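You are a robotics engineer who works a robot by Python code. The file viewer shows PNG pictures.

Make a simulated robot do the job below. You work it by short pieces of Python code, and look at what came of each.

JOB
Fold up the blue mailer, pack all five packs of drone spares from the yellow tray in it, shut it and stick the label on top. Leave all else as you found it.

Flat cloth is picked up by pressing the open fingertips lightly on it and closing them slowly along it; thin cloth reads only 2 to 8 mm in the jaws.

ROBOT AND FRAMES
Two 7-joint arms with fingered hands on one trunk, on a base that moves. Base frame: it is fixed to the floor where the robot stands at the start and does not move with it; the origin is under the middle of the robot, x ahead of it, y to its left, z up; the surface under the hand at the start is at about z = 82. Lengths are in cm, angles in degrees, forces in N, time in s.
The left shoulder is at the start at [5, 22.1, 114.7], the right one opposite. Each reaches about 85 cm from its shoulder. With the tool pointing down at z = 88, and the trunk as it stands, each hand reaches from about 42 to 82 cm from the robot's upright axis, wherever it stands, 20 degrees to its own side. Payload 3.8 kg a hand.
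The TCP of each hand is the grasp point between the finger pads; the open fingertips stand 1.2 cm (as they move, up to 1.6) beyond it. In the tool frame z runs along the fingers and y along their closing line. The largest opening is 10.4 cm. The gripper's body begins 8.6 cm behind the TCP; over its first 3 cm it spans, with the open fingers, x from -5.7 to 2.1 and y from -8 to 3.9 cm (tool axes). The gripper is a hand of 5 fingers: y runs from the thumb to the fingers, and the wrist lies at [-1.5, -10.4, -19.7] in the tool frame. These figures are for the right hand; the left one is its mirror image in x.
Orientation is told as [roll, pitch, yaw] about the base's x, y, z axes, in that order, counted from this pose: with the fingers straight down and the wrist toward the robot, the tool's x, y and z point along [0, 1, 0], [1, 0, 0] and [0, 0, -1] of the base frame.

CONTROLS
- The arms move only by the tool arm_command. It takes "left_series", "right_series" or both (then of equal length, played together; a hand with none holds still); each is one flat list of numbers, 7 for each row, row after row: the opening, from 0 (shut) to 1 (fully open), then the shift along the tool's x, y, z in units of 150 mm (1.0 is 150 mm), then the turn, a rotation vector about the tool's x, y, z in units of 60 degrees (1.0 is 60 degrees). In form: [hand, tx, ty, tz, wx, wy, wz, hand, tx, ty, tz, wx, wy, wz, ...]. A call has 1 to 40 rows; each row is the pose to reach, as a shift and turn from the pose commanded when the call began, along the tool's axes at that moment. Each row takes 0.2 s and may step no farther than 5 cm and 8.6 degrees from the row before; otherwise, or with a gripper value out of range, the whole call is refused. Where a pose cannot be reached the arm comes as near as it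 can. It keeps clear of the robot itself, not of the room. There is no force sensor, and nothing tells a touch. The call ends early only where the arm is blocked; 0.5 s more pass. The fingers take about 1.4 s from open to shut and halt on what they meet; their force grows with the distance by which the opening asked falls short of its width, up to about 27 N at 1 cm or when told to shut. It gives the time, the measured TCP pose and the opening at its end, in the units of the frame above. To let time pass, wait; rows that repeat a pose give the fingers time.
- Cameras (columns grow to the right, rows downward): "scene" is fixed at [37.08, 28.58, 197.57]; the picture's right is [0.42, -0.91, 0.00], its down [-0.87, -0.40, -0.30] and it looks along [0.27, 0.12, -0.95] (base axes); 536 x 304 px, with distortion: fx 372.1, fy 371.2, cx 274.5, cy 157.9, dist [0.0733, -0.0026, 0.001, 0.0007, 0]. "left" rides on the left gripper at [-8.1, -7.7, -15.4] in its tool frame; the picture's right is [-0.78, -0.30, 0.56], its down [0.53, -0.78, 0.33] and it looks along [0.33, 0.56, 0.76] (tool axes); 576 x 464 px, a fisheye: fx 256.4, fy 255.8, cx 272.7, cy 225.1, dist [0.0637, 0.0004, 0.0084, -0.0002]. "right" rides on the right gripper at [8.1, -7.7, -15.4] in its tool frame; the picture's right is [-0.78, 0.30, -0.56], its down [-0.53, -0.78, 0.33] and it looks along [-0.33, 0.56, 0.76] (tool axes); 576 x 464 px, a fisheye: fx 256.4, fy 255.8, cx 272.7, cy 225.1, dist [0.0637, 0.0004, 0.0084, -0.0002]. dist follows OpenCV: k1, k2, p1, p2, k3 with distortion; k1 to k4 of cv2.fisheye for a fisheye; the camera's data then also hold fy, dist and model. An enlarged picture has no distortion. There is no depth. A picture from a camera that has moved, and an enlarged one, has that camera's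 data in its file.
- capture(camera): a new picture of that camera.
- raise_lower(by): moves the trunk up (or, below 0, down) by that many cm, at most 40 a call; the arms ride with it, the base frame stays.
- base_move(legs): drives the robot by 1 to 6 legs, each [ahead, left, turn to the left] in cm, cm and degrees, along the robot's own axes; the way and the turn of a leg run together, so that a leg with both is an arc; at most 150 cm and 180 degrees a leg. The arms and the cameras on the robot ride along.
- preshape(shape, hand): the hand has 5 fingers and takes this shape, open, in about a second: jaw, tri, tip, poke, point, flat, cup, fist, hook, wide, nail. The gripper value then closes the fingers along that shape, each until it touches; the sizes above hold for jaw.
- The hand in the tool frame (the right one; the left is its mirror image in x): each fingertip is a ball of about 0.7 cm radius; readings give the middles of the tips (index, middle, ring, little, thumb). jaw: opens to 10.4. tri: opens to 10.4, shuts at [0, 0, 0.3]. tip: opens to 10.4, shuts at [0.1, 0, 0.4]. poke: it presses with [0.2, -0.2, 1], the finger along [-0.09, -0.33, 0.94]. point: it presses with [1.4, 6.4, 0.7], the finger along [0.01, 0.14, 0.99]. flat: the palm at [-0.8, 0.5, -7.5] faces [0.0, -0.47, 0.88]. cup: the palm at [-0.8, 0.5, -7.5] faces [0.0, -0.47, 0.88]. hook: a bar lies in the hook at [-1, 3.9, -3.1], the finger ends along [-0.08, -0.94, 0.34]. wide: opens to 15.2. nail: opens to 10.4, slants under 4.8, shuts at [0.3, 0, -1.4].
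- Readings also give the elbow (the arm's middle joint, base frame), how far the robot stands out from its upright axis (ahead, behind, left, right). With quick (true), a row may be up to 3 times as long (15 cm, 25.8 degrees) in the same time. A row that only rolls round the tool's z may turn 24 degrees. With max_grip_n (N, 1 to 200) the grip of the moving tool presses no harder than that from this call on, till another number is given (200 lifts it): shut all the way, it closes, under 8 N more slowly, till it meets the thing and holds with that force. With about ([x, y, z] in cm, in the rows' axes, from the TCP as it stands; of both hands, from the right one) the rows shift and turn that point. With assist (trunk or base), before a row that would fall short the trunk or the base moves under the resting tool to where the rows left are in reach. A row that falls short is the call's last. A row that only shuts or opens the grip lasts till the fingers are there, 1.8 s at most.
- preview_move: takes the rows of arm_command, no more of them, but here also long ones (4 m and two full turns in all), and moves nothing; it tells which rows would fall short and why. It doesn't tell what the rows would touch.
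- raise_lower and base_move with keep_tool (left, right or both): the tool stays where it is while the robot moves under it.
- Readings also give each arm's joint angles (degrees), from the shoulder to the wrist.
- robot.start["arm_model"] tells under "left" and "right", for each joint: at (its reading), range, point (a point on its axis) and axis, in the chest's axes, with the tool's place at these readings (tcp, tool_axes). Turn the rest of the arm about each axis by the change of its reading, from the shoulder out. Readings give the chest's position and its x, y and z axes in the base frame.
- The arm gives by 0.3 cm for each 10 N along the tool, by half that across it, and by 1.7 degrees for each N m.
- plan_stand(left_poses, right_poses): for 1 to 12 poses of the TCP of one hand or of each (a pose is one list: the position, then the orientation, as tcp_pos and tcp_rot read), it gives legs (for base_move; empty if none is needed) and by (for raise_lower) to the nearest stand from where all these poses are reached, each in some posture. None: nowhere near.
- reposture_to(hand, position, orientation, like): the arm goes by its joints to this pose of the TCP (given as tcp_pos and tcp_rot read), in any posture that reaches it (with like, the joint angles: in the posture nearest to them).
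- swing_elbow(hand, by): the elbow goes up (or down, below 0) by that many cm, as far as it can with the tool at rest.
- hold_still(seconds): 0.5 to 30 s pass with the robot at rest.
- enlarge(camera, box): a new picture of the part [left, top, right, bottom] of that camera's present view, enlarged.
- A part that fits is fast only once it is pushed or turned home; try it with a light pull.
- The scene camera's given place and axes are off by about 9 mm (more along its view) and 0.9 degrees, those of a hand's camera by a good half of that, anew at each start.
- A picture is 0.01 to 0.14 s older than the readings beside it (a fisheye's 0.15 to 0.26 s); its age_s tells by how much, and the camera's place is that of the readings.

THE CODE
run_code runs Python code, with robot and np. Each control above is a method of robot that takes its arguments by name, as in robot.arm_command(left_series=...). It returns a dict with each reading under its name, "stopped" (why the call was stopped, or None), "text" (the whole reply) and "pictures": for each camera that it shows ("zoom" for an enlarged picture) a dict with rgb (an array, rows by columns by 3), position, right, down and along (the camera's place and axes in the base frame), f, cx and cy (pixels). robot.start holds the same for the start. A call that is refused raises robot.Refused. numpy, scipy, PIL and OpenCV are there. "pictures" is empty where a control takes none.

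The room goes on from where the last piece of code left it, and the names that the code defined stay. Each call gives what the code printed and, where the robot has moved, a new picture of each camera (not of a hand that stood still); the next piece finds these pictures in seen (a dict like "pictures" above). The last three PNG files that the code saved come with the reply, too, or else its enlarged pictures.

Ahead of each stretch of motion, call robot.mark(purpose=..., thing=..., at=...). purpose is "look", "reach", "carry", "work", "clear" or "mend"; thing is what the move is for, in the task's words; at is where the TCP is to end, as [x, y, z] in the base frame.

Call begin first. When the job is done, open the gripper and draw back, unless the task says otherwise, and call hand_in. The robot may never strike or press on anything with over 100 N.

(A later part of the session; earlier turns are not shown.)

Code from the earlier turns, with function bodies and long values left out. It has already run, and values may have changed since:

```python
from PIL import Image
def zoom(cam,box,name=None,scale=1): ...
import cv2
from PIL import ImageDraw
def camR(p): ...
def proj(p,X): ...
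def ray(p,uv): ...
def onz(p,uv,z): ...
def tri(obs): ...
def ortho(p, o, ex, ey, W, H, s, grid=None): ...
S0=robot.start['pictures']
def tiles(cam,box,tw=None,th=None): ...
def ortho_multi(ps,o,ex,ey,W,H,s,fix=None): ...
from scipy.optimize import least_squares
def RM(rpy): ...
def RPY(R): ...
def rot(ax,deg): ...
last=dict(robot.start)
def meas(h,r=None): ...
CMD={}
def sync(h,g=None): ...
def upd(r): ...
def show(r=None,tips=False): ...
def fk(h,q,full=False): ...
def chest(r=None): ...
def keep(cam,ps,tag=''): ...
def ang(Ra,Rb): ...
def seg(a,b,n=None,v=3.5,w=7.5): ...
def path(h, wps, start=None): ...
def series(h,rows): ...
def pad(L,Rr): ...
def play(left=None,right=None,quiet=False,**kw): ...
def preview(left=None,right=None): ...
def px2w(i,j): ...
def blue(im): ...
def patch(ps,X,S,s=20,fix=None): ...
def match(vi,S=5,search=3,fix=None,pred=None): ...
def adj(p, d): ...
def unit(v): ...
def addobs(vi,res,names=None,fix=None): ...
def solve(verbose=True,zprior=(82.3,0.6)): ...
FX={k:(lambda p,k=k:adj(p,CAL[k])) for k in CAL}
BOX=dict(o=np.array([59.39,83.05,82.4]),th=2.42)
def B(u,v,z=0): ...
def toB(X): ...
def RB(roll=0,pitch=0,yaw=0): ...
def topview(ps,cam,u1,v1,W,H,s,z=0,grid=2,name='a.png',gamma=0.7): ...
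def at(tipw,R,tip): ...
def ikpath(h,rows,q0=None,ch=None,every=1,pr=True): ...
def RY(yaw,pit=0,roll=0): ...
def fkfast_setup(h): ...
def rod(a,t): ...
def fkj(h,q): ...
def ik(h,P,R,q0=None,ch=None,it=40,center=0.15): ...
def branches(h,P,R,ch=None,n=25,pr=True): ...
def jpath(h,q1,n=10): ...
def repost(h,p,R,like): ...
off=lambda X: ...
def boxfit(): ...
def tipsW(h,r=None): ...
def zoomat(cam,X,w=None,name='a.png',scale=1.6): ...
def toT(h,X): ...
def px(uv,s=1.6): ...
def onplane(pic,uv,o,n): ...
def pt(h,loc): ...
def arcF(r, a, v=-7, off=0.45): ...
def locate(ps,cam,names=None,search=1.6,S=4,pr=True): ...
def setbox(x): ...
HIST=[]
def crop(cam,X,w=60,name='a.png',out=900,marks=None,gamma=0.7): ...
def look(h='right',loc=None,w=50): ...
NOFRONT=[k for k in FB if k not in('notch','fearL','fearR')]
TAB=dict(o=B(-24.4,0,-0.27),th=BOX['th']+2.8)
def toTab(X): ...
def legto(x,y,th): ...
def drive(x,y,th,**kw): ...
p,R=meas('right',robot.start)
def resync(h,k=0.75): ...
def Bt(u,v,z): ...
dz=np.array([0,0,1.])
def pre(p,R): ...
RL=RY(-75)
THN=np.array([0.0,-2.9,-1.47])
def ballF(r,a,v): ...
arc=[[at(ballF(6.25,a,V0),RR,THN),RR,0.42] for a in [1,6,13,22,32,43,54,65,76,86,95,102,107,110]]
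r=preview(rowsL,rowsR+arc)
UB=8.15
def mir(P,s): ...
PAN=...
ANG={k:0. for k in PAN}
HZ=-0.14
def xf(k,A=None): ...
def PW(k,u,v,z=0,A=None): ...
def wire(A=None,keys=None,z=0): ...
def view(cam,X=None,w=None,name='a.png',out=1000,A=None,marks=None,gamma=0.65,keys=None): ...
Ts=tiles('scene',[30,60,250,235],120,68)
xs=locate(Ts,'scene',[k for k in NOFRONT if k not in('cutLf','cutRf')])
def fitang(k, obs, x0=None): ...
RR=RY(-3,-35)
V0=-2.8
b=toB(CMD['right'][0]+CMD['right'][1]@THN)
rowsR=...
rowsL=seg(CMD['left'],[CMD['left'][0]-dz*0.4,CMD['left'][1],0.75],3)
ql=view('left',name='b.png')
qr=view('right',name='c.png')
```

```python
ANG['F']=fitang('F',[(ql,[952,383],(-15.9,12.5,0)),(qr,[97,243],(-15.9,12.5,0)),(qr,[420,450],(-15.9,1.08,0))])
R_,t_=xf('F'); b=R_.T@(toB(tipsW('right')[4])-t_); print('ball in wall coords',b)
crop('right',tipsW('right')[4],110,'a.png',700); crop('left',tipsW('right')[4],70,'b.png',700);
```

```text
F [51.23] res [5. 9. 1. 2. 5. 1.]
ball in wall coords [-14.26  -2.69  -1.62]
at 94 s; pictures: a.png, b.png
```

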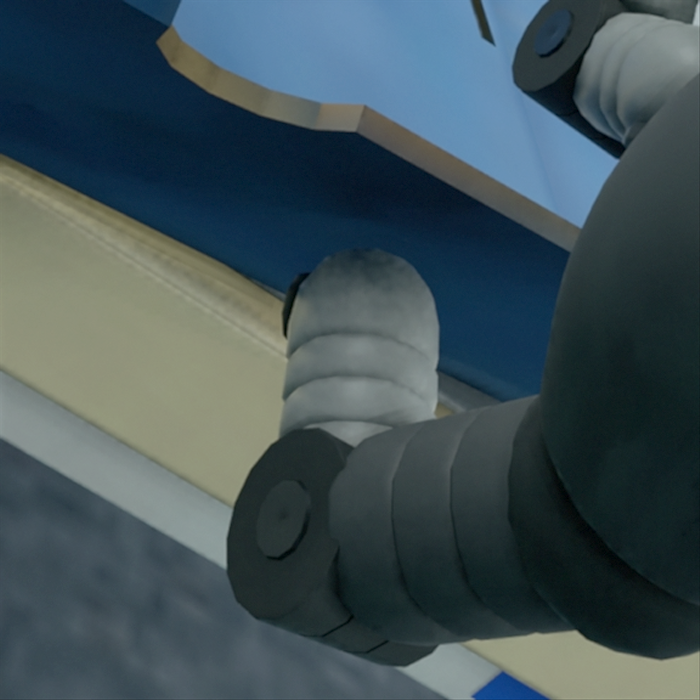

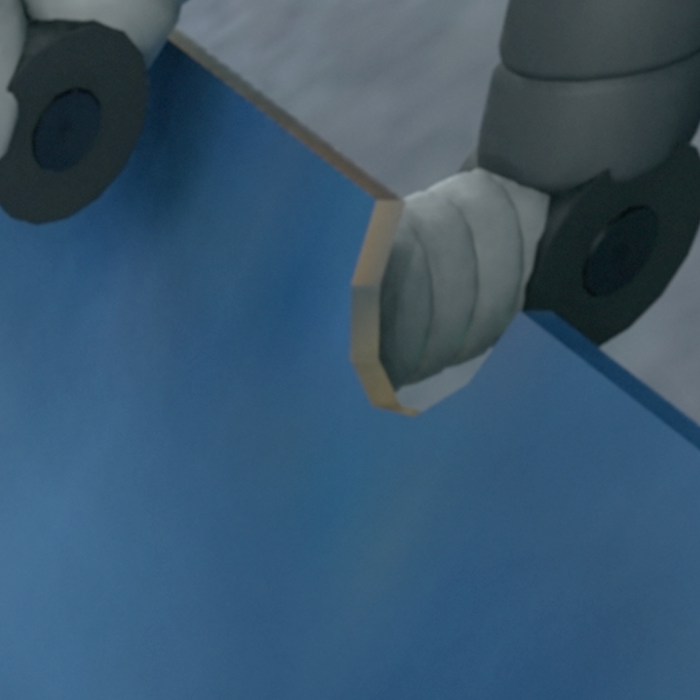

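```python
arc=[[at(ballF(6.3,a,V0),RR,THN),RR,0.42] for a in [53,65,78,91,103,113,120,124,126]]
robot.mark(purpose='work',thing="mailer's front wall",at=list(arc[-1][0]))
play(None,arc,quiet=True); show(tips=True)
ANG['F']=126
Ts=tiles('scene',[60,60,250,200],120,68); NB=[k for k in NOFRONT if k not in('cutLf','cutRf')]
xs=locate(Ts,'scene',NB); setbox(xs)
ql=view('left',name='b.png'); qr=view('right',name='c.png')
```

```text
t 95.8 stopped None
left [44.43 86.78 83.44] [  0.2   0.1 -65.7] w 7.79 nail err [ 0.41 -0.03  0.94] 0.2 q [76, 15, -62, 43, 91, -67, -59]
   tips [[0.11, 4.41, 0.44], [0.9, -0.36, -4.79], [2.5, -0.68, -5.67], [3.67, -0.79, -6.31], [0.19, -4.28, 0.42]]
right [44.22 76.25 88.55] [  0.1 -34.7  15.7] w 4.36 nail err [0.09 0.19 0.07] 0.3 q [55, 32, -66, 102, -10, -58, 72]
   tips [[0.06, 2.84, -1.48], [-0.94, -0.43, -4.75], [-2.43, -0.74, -5.5], [-3.59, -0.79, -6.07], [0.09, -2.86, -1.45]]
scene shift [ 0.21 -0.04  0.79] n 13 inl 13
at 96 s; pictures: scene, right, b.png, c.png
```

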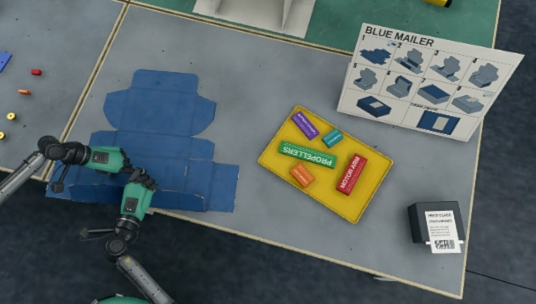

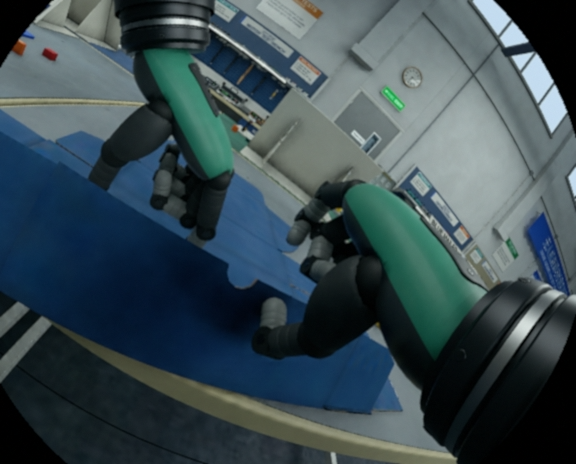

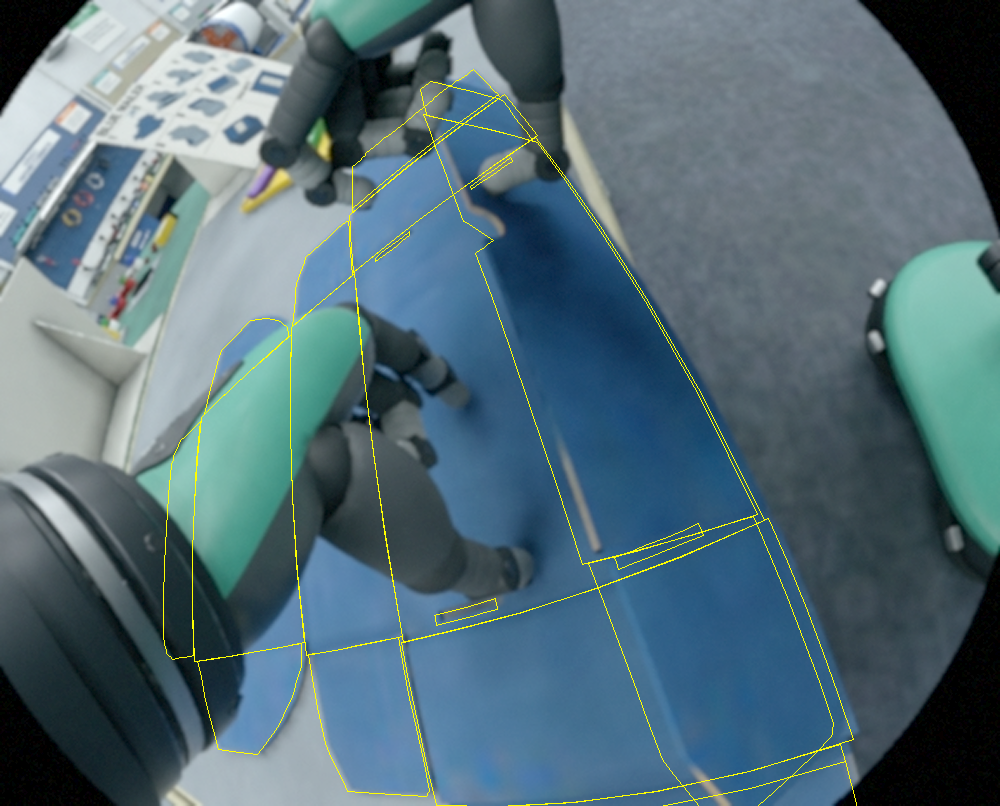

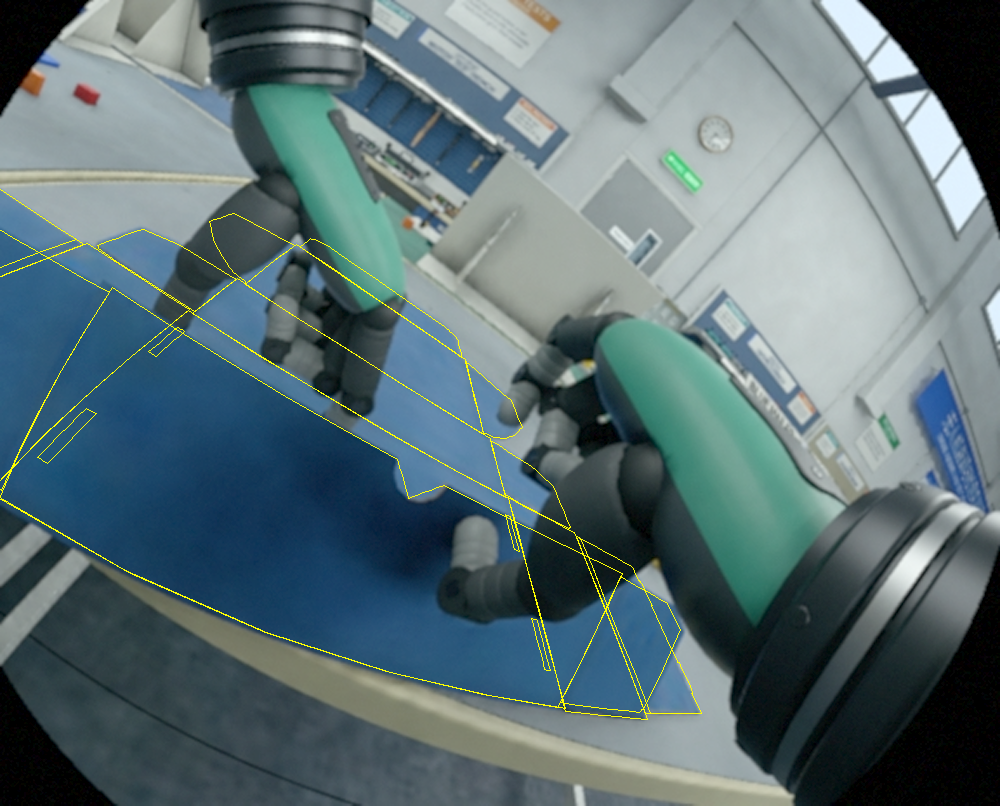

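```python
def Tb(u,v,z): return TAB['o']+rot('z',TAB['th'])@np.array([u,v,z+0.27])
def RT(yaw,pit=0,roll=0): return rot('z',TAB['th']+yaw)@RM([roll,pit,0])
PT_L=np.array([-1.4,6.3,0.0]); PT_R=PT_L*[-1,1,1]
CMD['left'][0]=CMD['left'][0]+[0.2,0,0]; CMD['right'][0]=CMD['right'][0]+[0.12,0.1,0]
rowsR=[[at(ballF(6.3,a,V0),RR,THN),RR,0.42] for a in [120,108,94,82]]
rowsR+=path('right',[(at(B(-10.8,V0,9),RY(-2,-24),THN),RY(-2,-24),0.45,2.0),(B(-8.3,3,12.5),RY(0,0),0.6,2.0)],rowsR[-1])
RLp=RT(-5,-50)
rowsL=[list(CMD['left'])]*3+path('left',[(CMD['left'][0]+dz*4,None,None,2.0),(B(2.5,14,13.5),RY(-60),None,3.5),(at(Tb(-11,20,12),RLp,PT_L),RLp,None,3.5)])
rowsR=rowsR[:4]+[rowsR[3]]*0+rowsR[4:]
ikpath('left',rowsL); ikpath('right',rowsR)
print(len(rowsL),len(rowsR)); r=preview(rowsL,rowsR)
for i in range(0,len(rowsR)):
    a=rowsL[i];b=rowsR[i]; print(i,'camL',toB(a[0]+a[1]@[-8.1,-7.7,-15.4]).round(),'camR',toB(b[0]+b[1]@[8.1,-7.7,-15.4]).round(),'L',toB(a[0]).round(),'R',toB(b[0]).round())
```

```text
left max err 0.24 end q [4, 88, -50, 142, -61, -63, 121] elbow [-20.52 121.39 111.34]
right max err 0.00 end q [83, 25, -73, 98, 46, -82, 58] elbow [ 18.22  43.6  108.32]
18 10
every row is in reach
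left fingertips at the last pose, as now bent (base frame): [[21.5, 99.9, 92.6], [14.4, 100.1, 92.3], [13.4, 101.6, 92.6], [12.7, 102.7, 92.9], [15.9, 99.4, 85.9]]
right fingertips at the last pose, as now bent (base frame): [[39.2, 80.7, 96.3], [36.4, 78.6, 99.6], [36.7, 77.0, 100.4], [36.9, 75.9, 101.0], [33.7, 78.7, 96.4]]
0 camL [-7. 14. 16.] camR [-17.   6.  15.] L [1. 7. 0.] R [-3. -3.  6.]
1 camL [-7. 14. 16.] camR [-18.   6.  15.] L [1. 7. 0.] R [-4. -3.  7.]
2 camL [-7. 14. 16.] camR [-20.   6.  15.] L [1. 7. 0.] R [-5. -3.  7.]
3 camL [-7. 14. 18.] camR [-21.   6.  15.] L [1. 7. 2.] R [-7. -3.  7.]
4 camL [-7. 14. 20.] camR [-21.   6.  17.] L [1. 7. 4.] R [-7. -3.  8.]
5 camL [-8. 15. 22.] camR [-21.   6.  20.] L [2. 9. 6.] R [-8. -3.  9.]
6 camL [-8. 16. 24.] camR [-20.   7.  22.] L [ 2. 11.  9.] R [-8. -1. 10.]
7 camL [-8. 16. 27.] camR [-19.   8.  24.] L [ 2. 12. 11.] R [-8.  0. 11.]
8 camL [-8. 17. 29.] camR [-17.  10.  26.] L [ 3. 14. 14.] R [-8.  2. 12.]
9 camL [-12.  18.  27.] camR [-16.  11.  28.] L [ 0. 16. 13.] R [-8.  3. 12.]
at 96 s; pictures: scene
```

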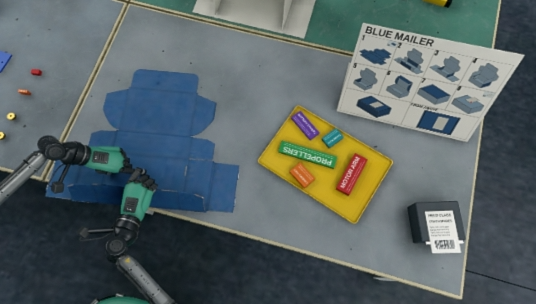

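```python
rowsR=[[at(ballF(6.3,a,V0),RR,THN),RR,0.42] for a in [120,108,94,82]]
a=rowsR[-1]; b=[at(B(-10.8,V0,9),RY(-2,-24),THN),RY(-2,-24),0.45]; c=[B(-8.3,3,12.5),RY(0,0),0.6]
rowsR+=seg(a,b,5)+seg(b,c,8)
rowsL=[list(CMD['left'])]*3+path('left',[(CMD['left'][0]+dz*4,None,None,2.0),(B(3,18,14),RY(-52),None,4),(at(Tb(-4,24,11),RLp,PT_L),RLp,None,3.5)])
ikpath('left',rowsL); r=preview(rowsL,rowsR)
L_,R_,n=pad(rowsL,rowsR)
print([round(np.linalg.norm(a[0]+a[1]@[-8.1,-7.7,-15.4]-b[0]-b[1]@[8.1,-7.7,-15.4])) for a,b in zip(L_,R_)])
if 'every row' in r['text']:
    robot.mark(purpose='reach',thing='blue mailer',at=list(c[0]))
    play(rowsL,rowsR,quiet=True); resync('left');resync('right')
    upd(robot.preshape(shape='jaw',hand='right')); CMD['right'][2]=1.0; show(tips=True)
    Ts=tiles('scene',[60,60,250,235],120,68); xs=locate(Ts,'scene',NB); setbox(xs)
    ANG['F']=90
    qs=view('scene',B(0,0,3),190,'a.png'); qr=view('right',name='c.png')
```

```text
left max err 0.00 end q [-16, 78, -17, 130, -57, -45, 119] elbow [-22.32 120.35 107.22]
every row is in reach
left fingertips at the last pose, as now bent (base frame): [[27.7, 105.0, 91.6], [20.7, 105.2, 91.3], [19.6, 106.7, 91.6], [19.0, 107.9, 91.9], [22.1, 104.5, 84.9]]
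right fingertips at the last pose, as now bent (base frame): [[39.2, 80.7, 96.3], [36.4, 78.6, 99.6], [36.7, 77.0, 100.4], [36.9, 75.9, 101.0], [33.7, 78.7, 96.4]]
[13, 14, 15, 17, 17, 17, 18, 18, 19, 19, 17, 15, 15, 15, 17, 19, 22, 25, 27]
t 101.7 stopped None
left [ 24.78 104.93  88.32] [  0.2 -49.7   4.8] w 8.14 nail err [ 0.03  0.09 -0.06] 0.2 q [9, 85, -45, 130, -57, -51, 124]
   tips [[0.08, 4.62, 0.39], [0.92, -0.28, -4.7], [2.55, -0.66, -5.53], [3.59, -0.8, -6.2], [0.05, -4.71, 0.33]]
right [36.44 79.7  94.84] [ 0.1  0.1 19.5] w 9.88 jaw err [ 0.01  0.05 -0.04] 0.0 q [72, 21, -60, 99, 37, -89, 51]
   tips [[0.64, 5.69, 0.25], [-1.11, 5.31, 0.5], [-2.83, 5.14, 0.19], [-4.33, 5.05, -1.69], [-0.02, -5.95, 0.23]]
scene shift [ 0.03 -0.02  0.13] n 17 inl 17
at 102 s; pictures: scene, right, left, a.png, c.png
```

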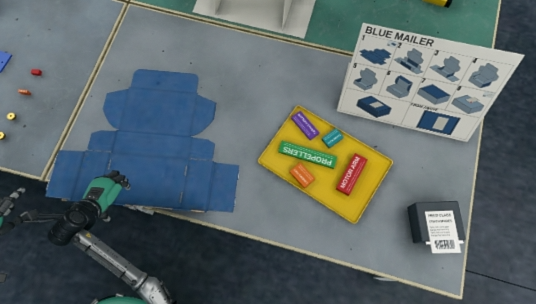

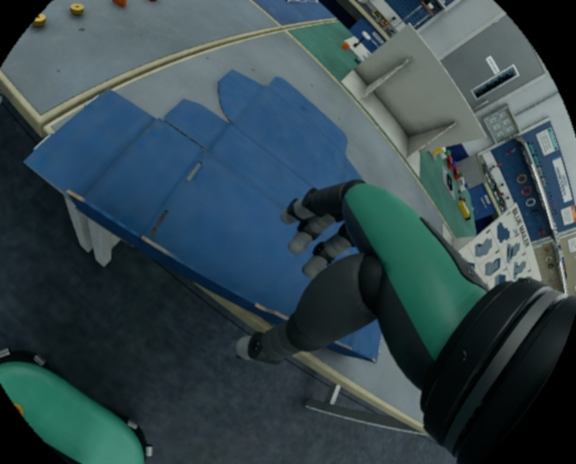

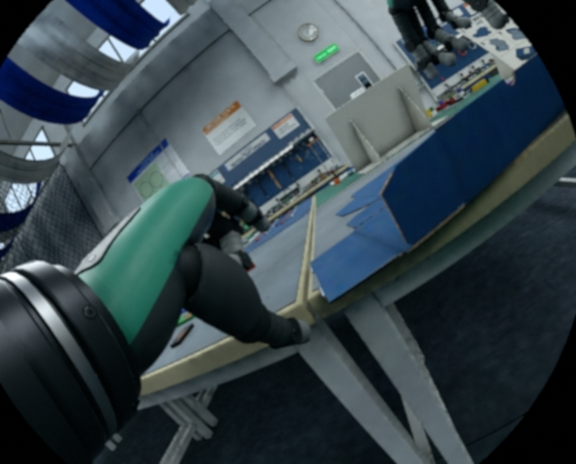

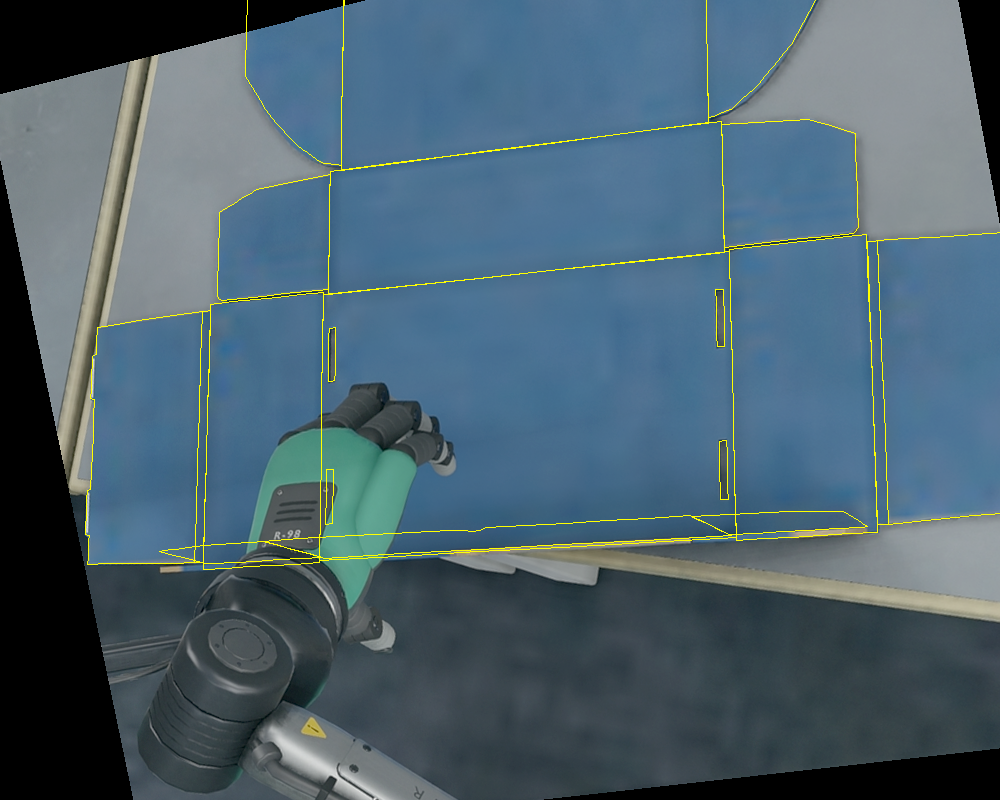

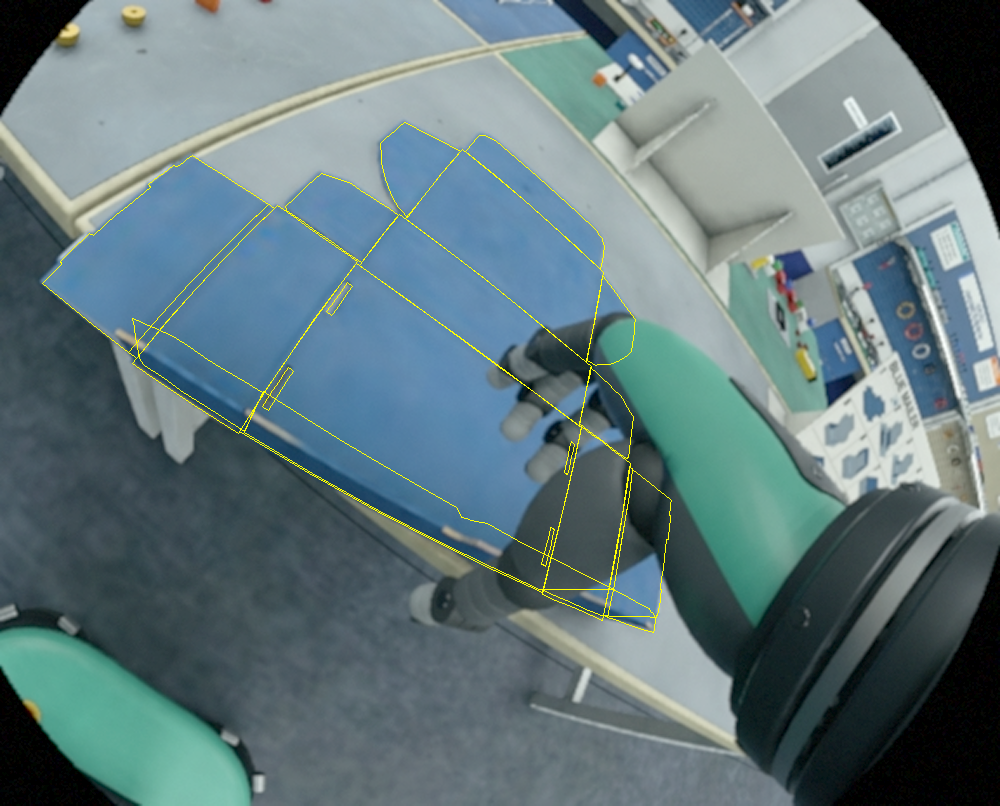

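```python
ANG['F']=fitang('F',[(qr,[250,412],(-15.9,12.5,0)),(qr,[447,528],(-15.9,1.08,0))])
sv=dict(BOX); BOX.update(o=Tb(0,0,0),th=TAB['th'])
Tall=tiles('scene',[0,0,480,290],180,102)
topview(Tall,'scene',72,60,150,92,8,z=0,grid=5,name='a.png'); BOX.update(sv)
print(toTab(BOX['o']),BOX['th']-TAB['th'],toTab(np.r_[last['robot x, y, heading'][:2],82]))
```

```text
F [81.12] res [-1.  1.  1. -0.]
[ 8.27 -2.39  0.27] 10.170439359498978 [-56.1   -1.42  -0.08]
at 102 s; pictures: a.png
```

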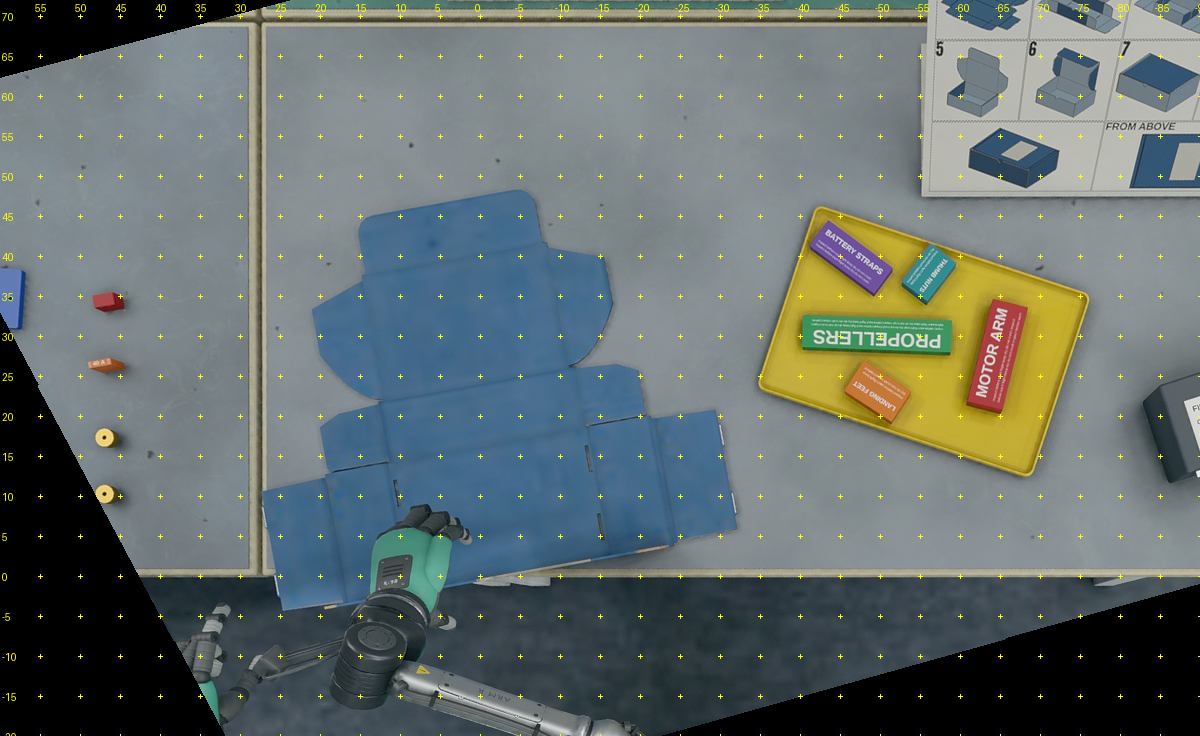

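```python
from matplotlib.path import Path as MPath
SH={'jaw':{1:[[0.6,5.8,0.3],[-1.1,5.9,0.4],[-2.8,5.9,0],[-4.3,5.7,-1.9],[0,-5.9,0.2]],0:[[0.6,0.7,0.4],[-1.1,0.7,0.4],[-2.7,0.8,0],[-4.2,1,-1.2],[0,-0.8,0.3]]},
 'nail':{1:[[0.1,5.85,0.25],[-0.9,-0.3,-4.4],[-2.5,-0.75,-5.2],[-3.7,-0.85,-5.7],[0,-5.9,0.2]],0.75:[[0,4.65,0.35],[-0.9,-0.3,-4.65],[-2.5,-0.7,-5.4],[-3.7,-0.85,-6.1],[0,-4.65,0.3]],0.42:[[0.1,2.87,-1.4],[-0.9,-0.4,-4.7],[-2.5,-0.7,-5.5],[-3.6,-0.8,-6.2],[0.1,-2.9,-1.5]],0:[[0.5,0.4,-1.5],[-0.9,-0.3,-5.8],[-2.4,-0.5,-6.6],[-3.7,-0.5,-7.2],[0.2,-0.8,-1.5]]},
 'point':{0:[[1.4,6.3,0],[-0.9,-0.3,-5.8],[-2.4,-0.5,-6.6],[-3.7,-0.5,-7.2],[0,-1,-3.5]],1:[[1.4,6.3,0],[-0.9,-0.3,-5.8],[-2.4,-0.5,-6.6],[-3.7,-0.5,-7.2],[0,-1,-3.5]]}}
MCP=np.array([[0.6,3.2,-7.9],[-1.2,3.4,-7.9],[-3,3.1,-8.1],[-4.6,2.6,-8.5]])
def chain(base,tip,L,bulge):
    base=np.array(base,float);tip=np.array(tip,float); d=np.linalg.norm(tip-base); e=(tip-base)/d; n=unit(bulge-(bulge@e)*e)
    def pts(t):
        a=np.arange(len(L))*t; P=np.cumsum(np.c_[np.cos(a),-np.sin(a)]*np.array(L)[:,None],0); return np.r_[[[0,0]],P]
    lo,hi=0,2.0
    for i in range(14):
        m=(lo+hi)/2
        if np.linalg.norm(pts(m)[-1])>d: lo=m
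        else: hi=m
    P=pts(lo); an=np.arctan2(P[-1,1],P[-1,0]); P=P@np.array([[np.cos(an),-np.sin(an)],[np.sin(an),np.cos(an)]])*d/np.linalg.norm(P[-1])
    return base+P[:,:1]*e+P[:,1:]*n
_hc={}
def handpts(h,shape,g):
    key=(shape,round(g,2))
    if key not in _hc:
        ks=sorted(SH[shape]); A=np.array([SH[shape][k] for k in ks],float)
        tips=np.array([[np.interp(g,ks,A[:,i,j]) for j in range(3)] for i in range(5)]); S=[];N=[]
        def cap(a,b,ra,rb,nm,n=5):
            for t in np.linspace(0,1,n): S.append(np.r_[np.array(a)*(1-t)+np.array(b)*t,ra*(1-t)+rb*t]); N.append(nm)
        for i,nm in enumerate(['idx','mid','ring','lit']):
            P=chain(MCP[i],tips[i],np.array([4.3,2.45,2.25])*[1,1.02,.98,.82][i],np.array([0,0.85,0.5]))
            cap(P[0],P[1],1,.9,nm+'1'); cap(P[1],P[2],.85,.8,nm+'2',3); cap(P[2],P[3]*.8+P[2]*.2,.8,.72,nm+'3',3); cap(P[3],P[3],.7,.7,nm+'T',1)
            cap([MCP[i][0]*.8-.3,-4,-12.2],MCP[i]-[0,.5,.3],1.5,1.3,'palm',7)
        P=chain([0.5,-2.3,-9.6],tips[4],[4.6,3.4,2.5],np.array([0,-1,0.]))
        cap(P[0],P[1],1.9,1.3,'th1'); cap(P[1],P[2],1.1,.95,'th2',4); cap(P[2],P[3]*.8+P[2]*.2,.9,.72,'th3',3); cap(P[3],P[3],.7,.7,'thT',1)
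        cap([-1.5,-6.5,-14.5],[-1.5,-10.4,-19.7],3.6,4.8,'wrist',4); cap([8.6,-8.5,-16.6],[8.6,-8.5,-16.6],2.8,2.8,'cam',1); cap([8,-8.5,-17],[2,-8,-16.5],1,1,'cam')
        _hc[key]=(np.array(S),np.array(N))
    S,N=_hc[key]; S=S.copy()
    if h=='left': S[:,0]*=-1
    return S,N
def pandist(k,X,A=None):
    R,t=xf(k,A); Q=(toB(X)-t)@R; P=np.array(PAN[k][3],float); ins=MPath(np.r_[P,P[:1]]).contains_points(Q[:,:2])
    d=np.full(len(Q),1e9)
    for i in range(len(P)):
        a,b=P[i],P[(i+1)%len(P)]; tt=np.clip((Q[:,:2]-a)@(b-a)/((b-a)@(b-a)),0,1); d=np.minimum(d,np.linalg.norm(Q[:,:2]-a-tt[:,None]*(b-a),axis=1))
    return np.hypot(np.where(ins,0,d),Q[:,2]+0.14)-0.14
REAL=[k for k in PAN if k[0]!='s']
def clear(h,shape,row,A=None,lim=0.6,skip=()):
    S,N=handpts(h,shape,row[2]); X=row[0]+S[:,:3]@row[1].T; out={}
    for k in REAL:
        d=pandist(k,X,A)-S[:,3]
        for nm in set(N[d<lim]):
            if (k,nm) not in skip: out[k+':'+nm]=round(float(d[N==nm].min()),1)
    T=toTab(X); d=np.hypot(np.maximum(-T[:,0],0),np.maximum(np.maximum(T[:,2],-T[:,2]-3),0))-S[:,3]
    for nm in set(N[d<lim]): out['table:'+nm]=round(float(d[N==nm].min()),1)
    return out
def hh(sl,rl,sr,rr):
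    Sa,Na=handpts('left',sl,rl[2]); Sb,Nb=handpts('right',sr,rr[2]); Xa=rl[0]+Sa[:,:3]@rl[1].T; Xb=rr[0]+Sb[:,:3]@rr[1].T
    D=np.linalg.norm(Xa[:,None]-Xb[None],axis=2)-Sa[:,3][:,None]-Sb[:,3][None]; i,j=np.unravel_index(D.argmin(),D.shape); return round(float(D[i,j]),1),str(Na[i]),str(Nb[j])
# draw the model over the right hand
S,N=handpts('right','jaw',1.0); p,R=meas('right'); view('left',p+R@[0,0,-6],150,'a.png',800,keys=[],marks=[x for x in p+S[:,:3]@R.T])
GT=np.array([0,0,0.35]); VP=6.8
def pinchF(a,r=5.9,v=None,pit=None):
    A=dict(ANG);A['F']=a; R_=RY(0,a-90 if pit is None else pit); return at(PW('F',-UB-r,VP if v is None else v,-0.14,A),R_,GT),R_
sv=dict(BOX); c0=toTab(BOX['o']); th0=BOX['th']-TAB['th']; carry=[]; states=[]
tray=np.array([[24,-35],[46.3,-42.3],[35.3,-76],[12.7,-68.7]])
for th in np.r_[th0+2,th0+6,np.linspace(th0+11,86,11),89,90]:
    uc=np.interp(th,[th0,30,50,70,90],[c0[0],7,6,8,9.5]); vc=np.interp(th,[th0,30,50,70,90],[c0[1],-3.5,-7.5,-11.3,-12.3])
    BOX.update(o=Tb(uc,vc,0),th=TAB['th']+th); p_,R_=pinchF(81); carry.append([p_+dz*0.1,R_,0.0]); states.append(dict(BOX))
    W=toTab(np.concatenate(wire())); dt=min(np.linalg.norm(W[:,None,:2]-np.linspace(tray[i],tray[(i+1)%4],30)[None],axis=2).min() for i in range(4))
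    print(round(th),'tray %.1f'%dt,'vmax %.1f'%W[W[:,0]>0][:,1].max(),toTab(p_).round(1),clear('left','nail',CMD['left'],lim=1.5),hh('nail',CMD['left'],'jaw',carry[-1]))
BOX.update(sv); ikpath('right',carry)
```

```text
Traceback (most recent call last):
  File "code56", line 2, in <module>
    from matplotlib.path import Path as MPath
ModuleNotFoundError: No module named 'matplotlib'
at 102 s; pictures: none, as the robot has not moved
```

```python
SH={'jaw':{1:[[0.6,5.8,0.3],[-1.1,5.9,0.4],[-2.8,5.9,0],[-4.3,5.7,-1.9],[0,-5.9,0.2]],0:[[0.6,0.7,0.4],[-1.1,0.7,0.4],[-2.7,0.8,0],[-4.2,1,-1.2],[0,-0.8,0.3]]},
 'nail':{1:[[0.1,5.85,0.25],[-0.9,-0.3,-4.4],[-2.5,-0.75,-5.2],[-3.7,-0.85,-5.7],[0,-5.9,0.2]],0.75:[[0,4.65,0.35],[-0.9,-0.3,-4.65],[-2.5,-0.7,-5.4],[-3.7,-0.85,-6.1],[0,-4.65,0.3]],0.42:[[0.1,2.87,-1.4],[-0.9,-0.4,-4.7],[-2.5,-0.7,-5.5],[-3.6,-0.8,-6.2],[0.1,-2.9,-1.5]],0:[[0.5,0.4,-1.5],[-0.9,-0.3,-5.8],[-2.4,-0.5,-6.6],[-3.7,-0.5,-7.2],[0.2,-0.8,-1.5]]},
 'point':{0:[[1.4,6.3,0],[-0.9,-0.3,-5.8],[-2.4,-0.5,-6.6],[-3.7,-0.5,-7.2],[0,-1,-3.5]],1:[[1.4,6.3,0],[-0.9,-0.3,-5.8],[-2.4,-0.5,-6.6],[-3.7,-0.5,-7.2],[0,-1,-3.5]]}}
MCP=np.array([[0.6,3.2,-7.9],[-1.2,3.4,-7.9],[-3,3.1,-8.1],[-4.6,2.6,-8.5]])
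def chain(base,tip,L,bulge):
    base=np.array(base,float);tip=np.array(tip,float); d=np.linalg.norm(tip-base); e=(tip-base)/d; n=unit(bulge-(bulge@e)*e)
    def pts(t):
        a=np.arange(len(L))*t; P=np.cumsum(np.c_[np.cos(a),-np.sin(a)]*np.array(L)[:,None],0); return np.r_[[[0,0]],P]
    lo,hi=0,2.0
    for i in range(14):
        m=(lo+hi)/2
        if np.linalg.norm(pts(m)[-1])>d: lo=m
        else: hi=m
    P=pts(lo); an=np.arctan2(P[-1,1],P[-1,0]); P=P@np.array([[np.cos(an),-np.sin(an)],[np.sin(an),np.cos(an)]])*d/np.linalg.norm(P[-1])
    return base+P[:,:1]*e+P[:,1:]*n
_hc={}
def handpts(h,shape,g):
    key=(shape,round(g,2))
    if key not in _hc:
        ks=sorted(SH[shape]); A=np.array([SH[shape][k] for k in ks],float)
        tips=np.array([[np.interp(g,ks,A[:,i,j]) for j in range(3)] for i in range(5)]); S=[];N=[]
        def cap(a,b,ra,rb,nm,n=5):
            for t in np.linspace(0,1,n): S.append(np.r_[np.array(a)*(1-t)+np.array(b)*t,ra*(1-t)+rb*t]); N.append(nm)
        for i,nm in enumerate(['idx','mid','ring','lit']):
            P=chain(MCP[i],tips[i],np.array([4.3,2.45,2.25])*[1,1.02,.98,.82][i],np.array([0,0.85,0.5]))
            cap(P[0],P[1],1,.9,nm+'1'); cap(P[1],P[2],.85,.8,nm+'2',3); cap(P[2],P[3]*.6+P[2]*.4,.8,.72,nm+'3',3); cap(P[3],P[3],.7,.7,nm+'T',1)
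            cap([MCP[i][0]*.8-.3,-4,-12.2],MCP[i]-[0,.5,.3],1.5,1.3,'palm',7)
        P=chain([0.5,-2.3,-9.6],tips[4],[4.6,3.4,2.5],np.array([0,-1,0.]))
        cap(P[0],P[1],1.9,1.3,'th1'); cap(P[1],P[2],1.1,.95,'th2',4); cap(P[2],P[3]*.6+P[2]*.4,.9,.72,'th3',3); cap(P[3],P[3],.7,.7,'thT',1)
        cap([-1.5,-6.5,-14.5],[-1.5,-10.4,-19.7],3.6,4.8,'wrist',4); cap([8.6,-8.5,-16.6],[8.6,-8.5,-16.6],2.8,2.8,'cam',1); cap([8,-8.5,-17],[2,-8,-16.5],1,1,'cam')
        _hc[key]=(np.array(S),np.array(N))
    S,N=_hc[key]; S=S.copy()
    if h=='left': S[:,0]*=-1
    return S,N
def pandist(k,X,A=None):
    R,t=xf(k,A); Q=(toB(X)-t)@R; P=np.array(PAN[k][3],float); ins=np.zeros(len(Q),bool); d=np.full(len(Q),1e9)
    for i in range(len(P)):
        a,b=P[i],P[(i+1)%len(P)]; tt=np.clip((Q[:,:2]-a)@(b-a)/((b-a)@(b-a)),0,1); d=np.minimum(d,np.linalg.norm(Q[:,:2]-a-tt[:,None]*(b-a),axis=1))
        if a[1]!=b[1]: ins^=((a[1]>Q[:,1])!=(b[1]>Q[:,1]))&(Q[:,0]<a[0]+(Q[:,1]-a[1])*(b[0]-a[0])/(b[1]-a[1]))
    return np.hypot(np.where(ins,0,d),Q[:,2]+0.14)-0.14
REAL=[k for k in PAN if k[0]!='s']
def clear(h,shape,row,A=None,lim=0.6):
    S,N=handpts(h,shape,row[2]); X=row[0]+S[:,:3]@row[1].T; out={}
    for k in REAL:
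        d=pandist(k,X,A)-S[:,3]
        for nm in sorted(set(N[d<lim])): out[k+':'+nm]=round(float(d[N==nm].min()),1)
    T=toTab(X); d=np.hypot(np.maximum(-T[:,0],0),np.maximum(np.maximum(T[:,2],-T[:,2]-3),0))-S[:,3]
    for nm in sorted(set(N[d<lim])): out['table:'+nm]=round(float(d[N==nm].min()),1)
    return ' '.join('%s %.1f'%kv for kv in out.items())
def hh(sl,rl,sr,rr):
    Sa,Na=handpts('left',sl,rl[2]); Sb,Nb=handpts('right',sr,rr[2]); Xa=rl[0]+Sa[:,:3]@rl[1].T; Xb=rr[0]+Sb[:,:3]@rr[1].T
    D=np.linalg.norm(Xa[:,None]-Xb[None],axis=2)-Sa[:,3][:,None]-Sb[:,3][None]; i,j=np.unravel_index(D.argmin(),D.shape); return '%.1f %s/%s'%(D[i,j],Na[i],Nb[j])
S,N=handpts('left','nail',0.75); p,R=meas('left')
S,N=handpts('right','jaw',1.0); p,R=meas('right'); view('scene',p+R@[0,0,-10],110,'a.png',800,keys=[],marks=[x for x in p+S[:,:3]@R.T])
GT=np.array([0,0,0.35]); VP=6.8
def pinchF(a,r=5.9,v=None,pit=None):
    A=dict(ANG);A['F']=a; R_=RY(0,a-90 if pit is None else pit); return at(PW('F',-UB-r,VP if v is None else v,-0.14,A),R_,GT),R_
sv=dict(BOX); c0=toTab(BOX['o']); th0=BOX['th']-TAB['th']; carry=[]; states=[]
tray=np.array([[24,-35],[46.3,-42.3],[35.3,-76],[12.7,-68.7]])
for th in np.r_[th0+2,th0+6,np.linspace(th0+11,86,11),89,90]:
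    uc=np.interp(th,[th0,30,50,70,90],[c0[0],7,6,8,9.5]); vc=np.interp(th,[th0,30,50,70,90],[c0[1],-3.5,-7.5,-11.3,-12.3])
    BOX.update(o=Tb(uc,vc,0),th=TAB['th']+th); p_,R_=pinchF(81); carry.append([p_+dz*0.1,R_,0.0]); states.append(dict(BOX))
    W=toTab(np.concatenate(wire())); dt=min(np.linalg.norm(W[:,None,:2]-np.linspace(tray[i],tray[(i+1)%4],30)[None],axis=2).min() for i in range(4))
    print(round(th),'tray %.1f'%dt,'vmax %.1f'%W[W[:,0]>0][:,1].max(),toTab(p_).round(1),clear('left','nail',CMD['left'],lim=1.5),hh('nail',CMD['left'],'jaw',carry[-1]))
BOX.update(sv); ikpath('right',carry)
```

```text
12 tray 6.3 vmax 27.3 [-2.2  2.2  6.3]  13.7 cam/cam
16 tray 6.4 vmax 27.1 [-2.8  1.3  6.3]  14.3 cam/cam
21 tray 6.7 vmax 26.6 [-3.4  0.   6.3]  15.3 cam/cam
28 tray 7.0 vmax 26.5 [-4.1 -1.6  6.3]  17.2 cam/cam
34 tray 5.9 vmax 27.3 [-4.6 -3.8  6.3]  20.1 cam/cam
41 tray 4.6 vmax 27.4 [-4.9 -6.4  6.3]  23.6 cam/cam
47 tray 3.4 vmax 28.4 [-5.  -9.   6.3]  27.4 cam/cam
54 tray 3.8 vmax 29.0 [ -4.5 -11.5   6.3]  31.3 cam/cam
60 tray 5.7 vmax 29.2 [ -3.4 -13.9   6.3]  35.0 cam/idx1
67 tray 7.8 vmax 28.8 [ -2.2 -16.3   6.3]  37.4 cam/idx1
73 tray 9.1 vmax 28.6 [ -0.9 -18.2   6.3]  39.5 cam/idx1
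80 tray 11.0 vmax 28.3 [  0.4 -19.5   6.3]  41.1 cam/idx1
86 tray 12.7 vmax 27.5 [  1.8 -20.7   6.3]  42.7 idx2/idx1
89 tray 13.3 vmax 27.0 [  2.5 -21.3   6.3]  43.3 idx2/idx1
90 tray 13.5 vmax 26.8 [  2.7 -21.4   6.3]  43.5 idx2/idx1
right max err 0.00 end q [69, 37, -50, 58, 104, -85, -78] elbow [ 15.28  37.2  104.6 ]
at 102 s; pictures: a.png
```

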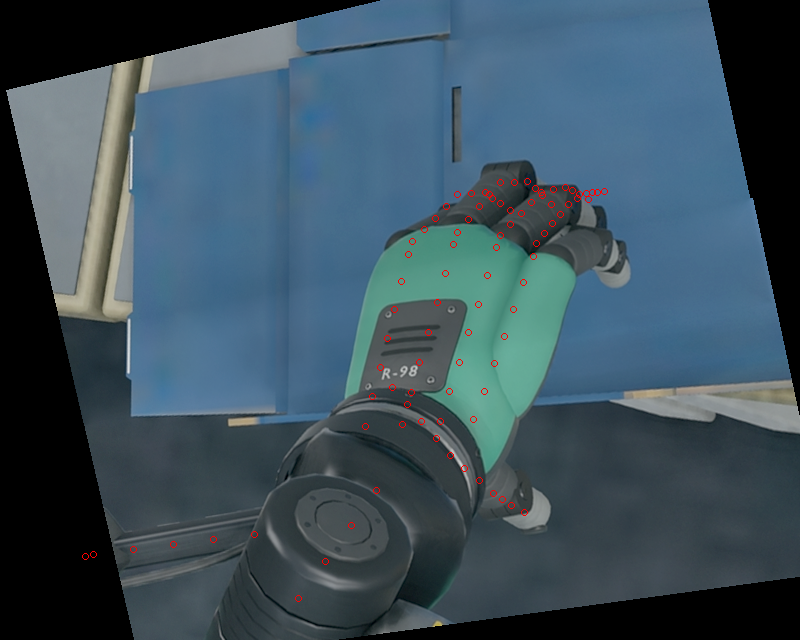

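```python
p_,R_=pinchF(81)
robot.mark(purpose='reach',thing='blue mailer',at=list(p_))
rowsR=path('right',[(p_-R_[:,2]*3.5,R_,0.6,1.5),(p_,R_,0.25,1.0)]); rowsR+=[[p_,R_,0.0]]
play(None,rowsR,quiet=True); show(tips=True)
qr=view('right',name='c.png',out=800)
```

```text
t 105.2 stopped None
left [ 24.79 104.93  88.31] [  0.2 -49.7   4.8] w 8.14 nail err [ 0.04  0.09 -0.07] 0.2 q [9, 85, -45, 130, -57, -51, 124]
   tips [[0.08, 4.62, 0.39], [0.92, -0.28, -4.7], [2.55, -0.66, -5.53], [3.59, -0.8, -6.2], [0.05, -4.71, 0.33]]
right [34.36 83.01 88.45] [ 0.  -9.2 19.9] w 0.0 jaw err [-0.09  0.16  0.07] 0.3 q [64, 20, -68, 103, 20, -81, 60]
   tips [[0.51, 0.34, 0.42], [-1.1, 0.33, 0.39], [-2.81, 0.31, 0.08], [-4.37, 0.24, -1.24], [0.04, -0.94, 0.24]]
at 105 s; pictures: scene, right, c.png
```

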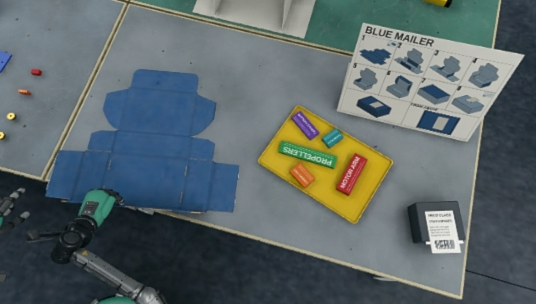

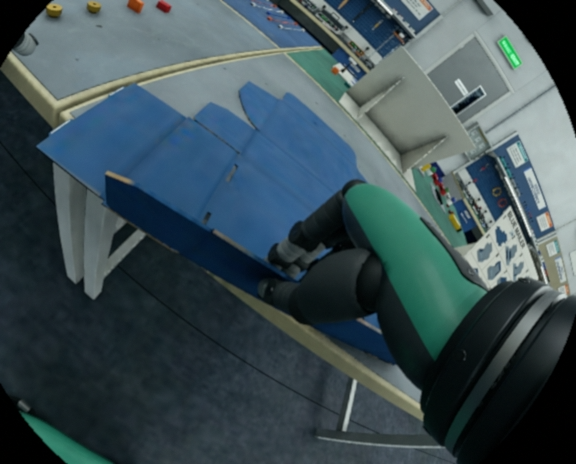

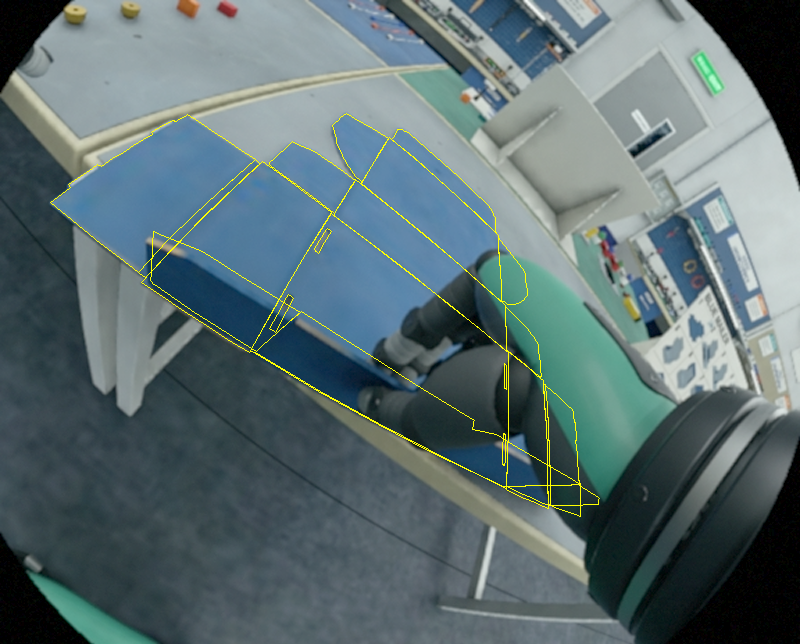

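```python
robot.mark(purpose='carry',thing='blue mailer',at=list(carry[-1][0]))
play(None,carry[:6],quiet=True); show(tips=True)
BOX.update(states[5]); ANG['F']=79
qs=view('scene',B(6,0,0),230,'a.png')
```

```text
t 107.0 stopped None
left [ 24.78 104.95  88.31] [  0.2 -49.7   4.8] w 8.14 nail err [ 0.03  0.11 -0.07] 0.2 q [9, 85, -45, 130, -56, -51, 124]
   tips [[0.08, 4.62, 0.39], [0.92, -0.28, -4.7], [2.55, -0.66, -5.53], [3.59, -0.8, -6.2], [0.05, -4.71, 0.33]]
right [33.06 73.39 88.55] [ 0.  -9.2 50.4] w 0.0 jaw err [ 0.04 -0.    0.07] 0.3 q [62, 48, -64, 114, 51, -54, 24]
   tips [[0.56, 0.44, 0.46], [-1.19, 0.22, 0.33], [-2.62, -0.05, -0.21], [-4.3, 0.11, -1.34], [0.28, -0.84, 0.21]]
at 107 s; pictures: scene, right, a.png
```

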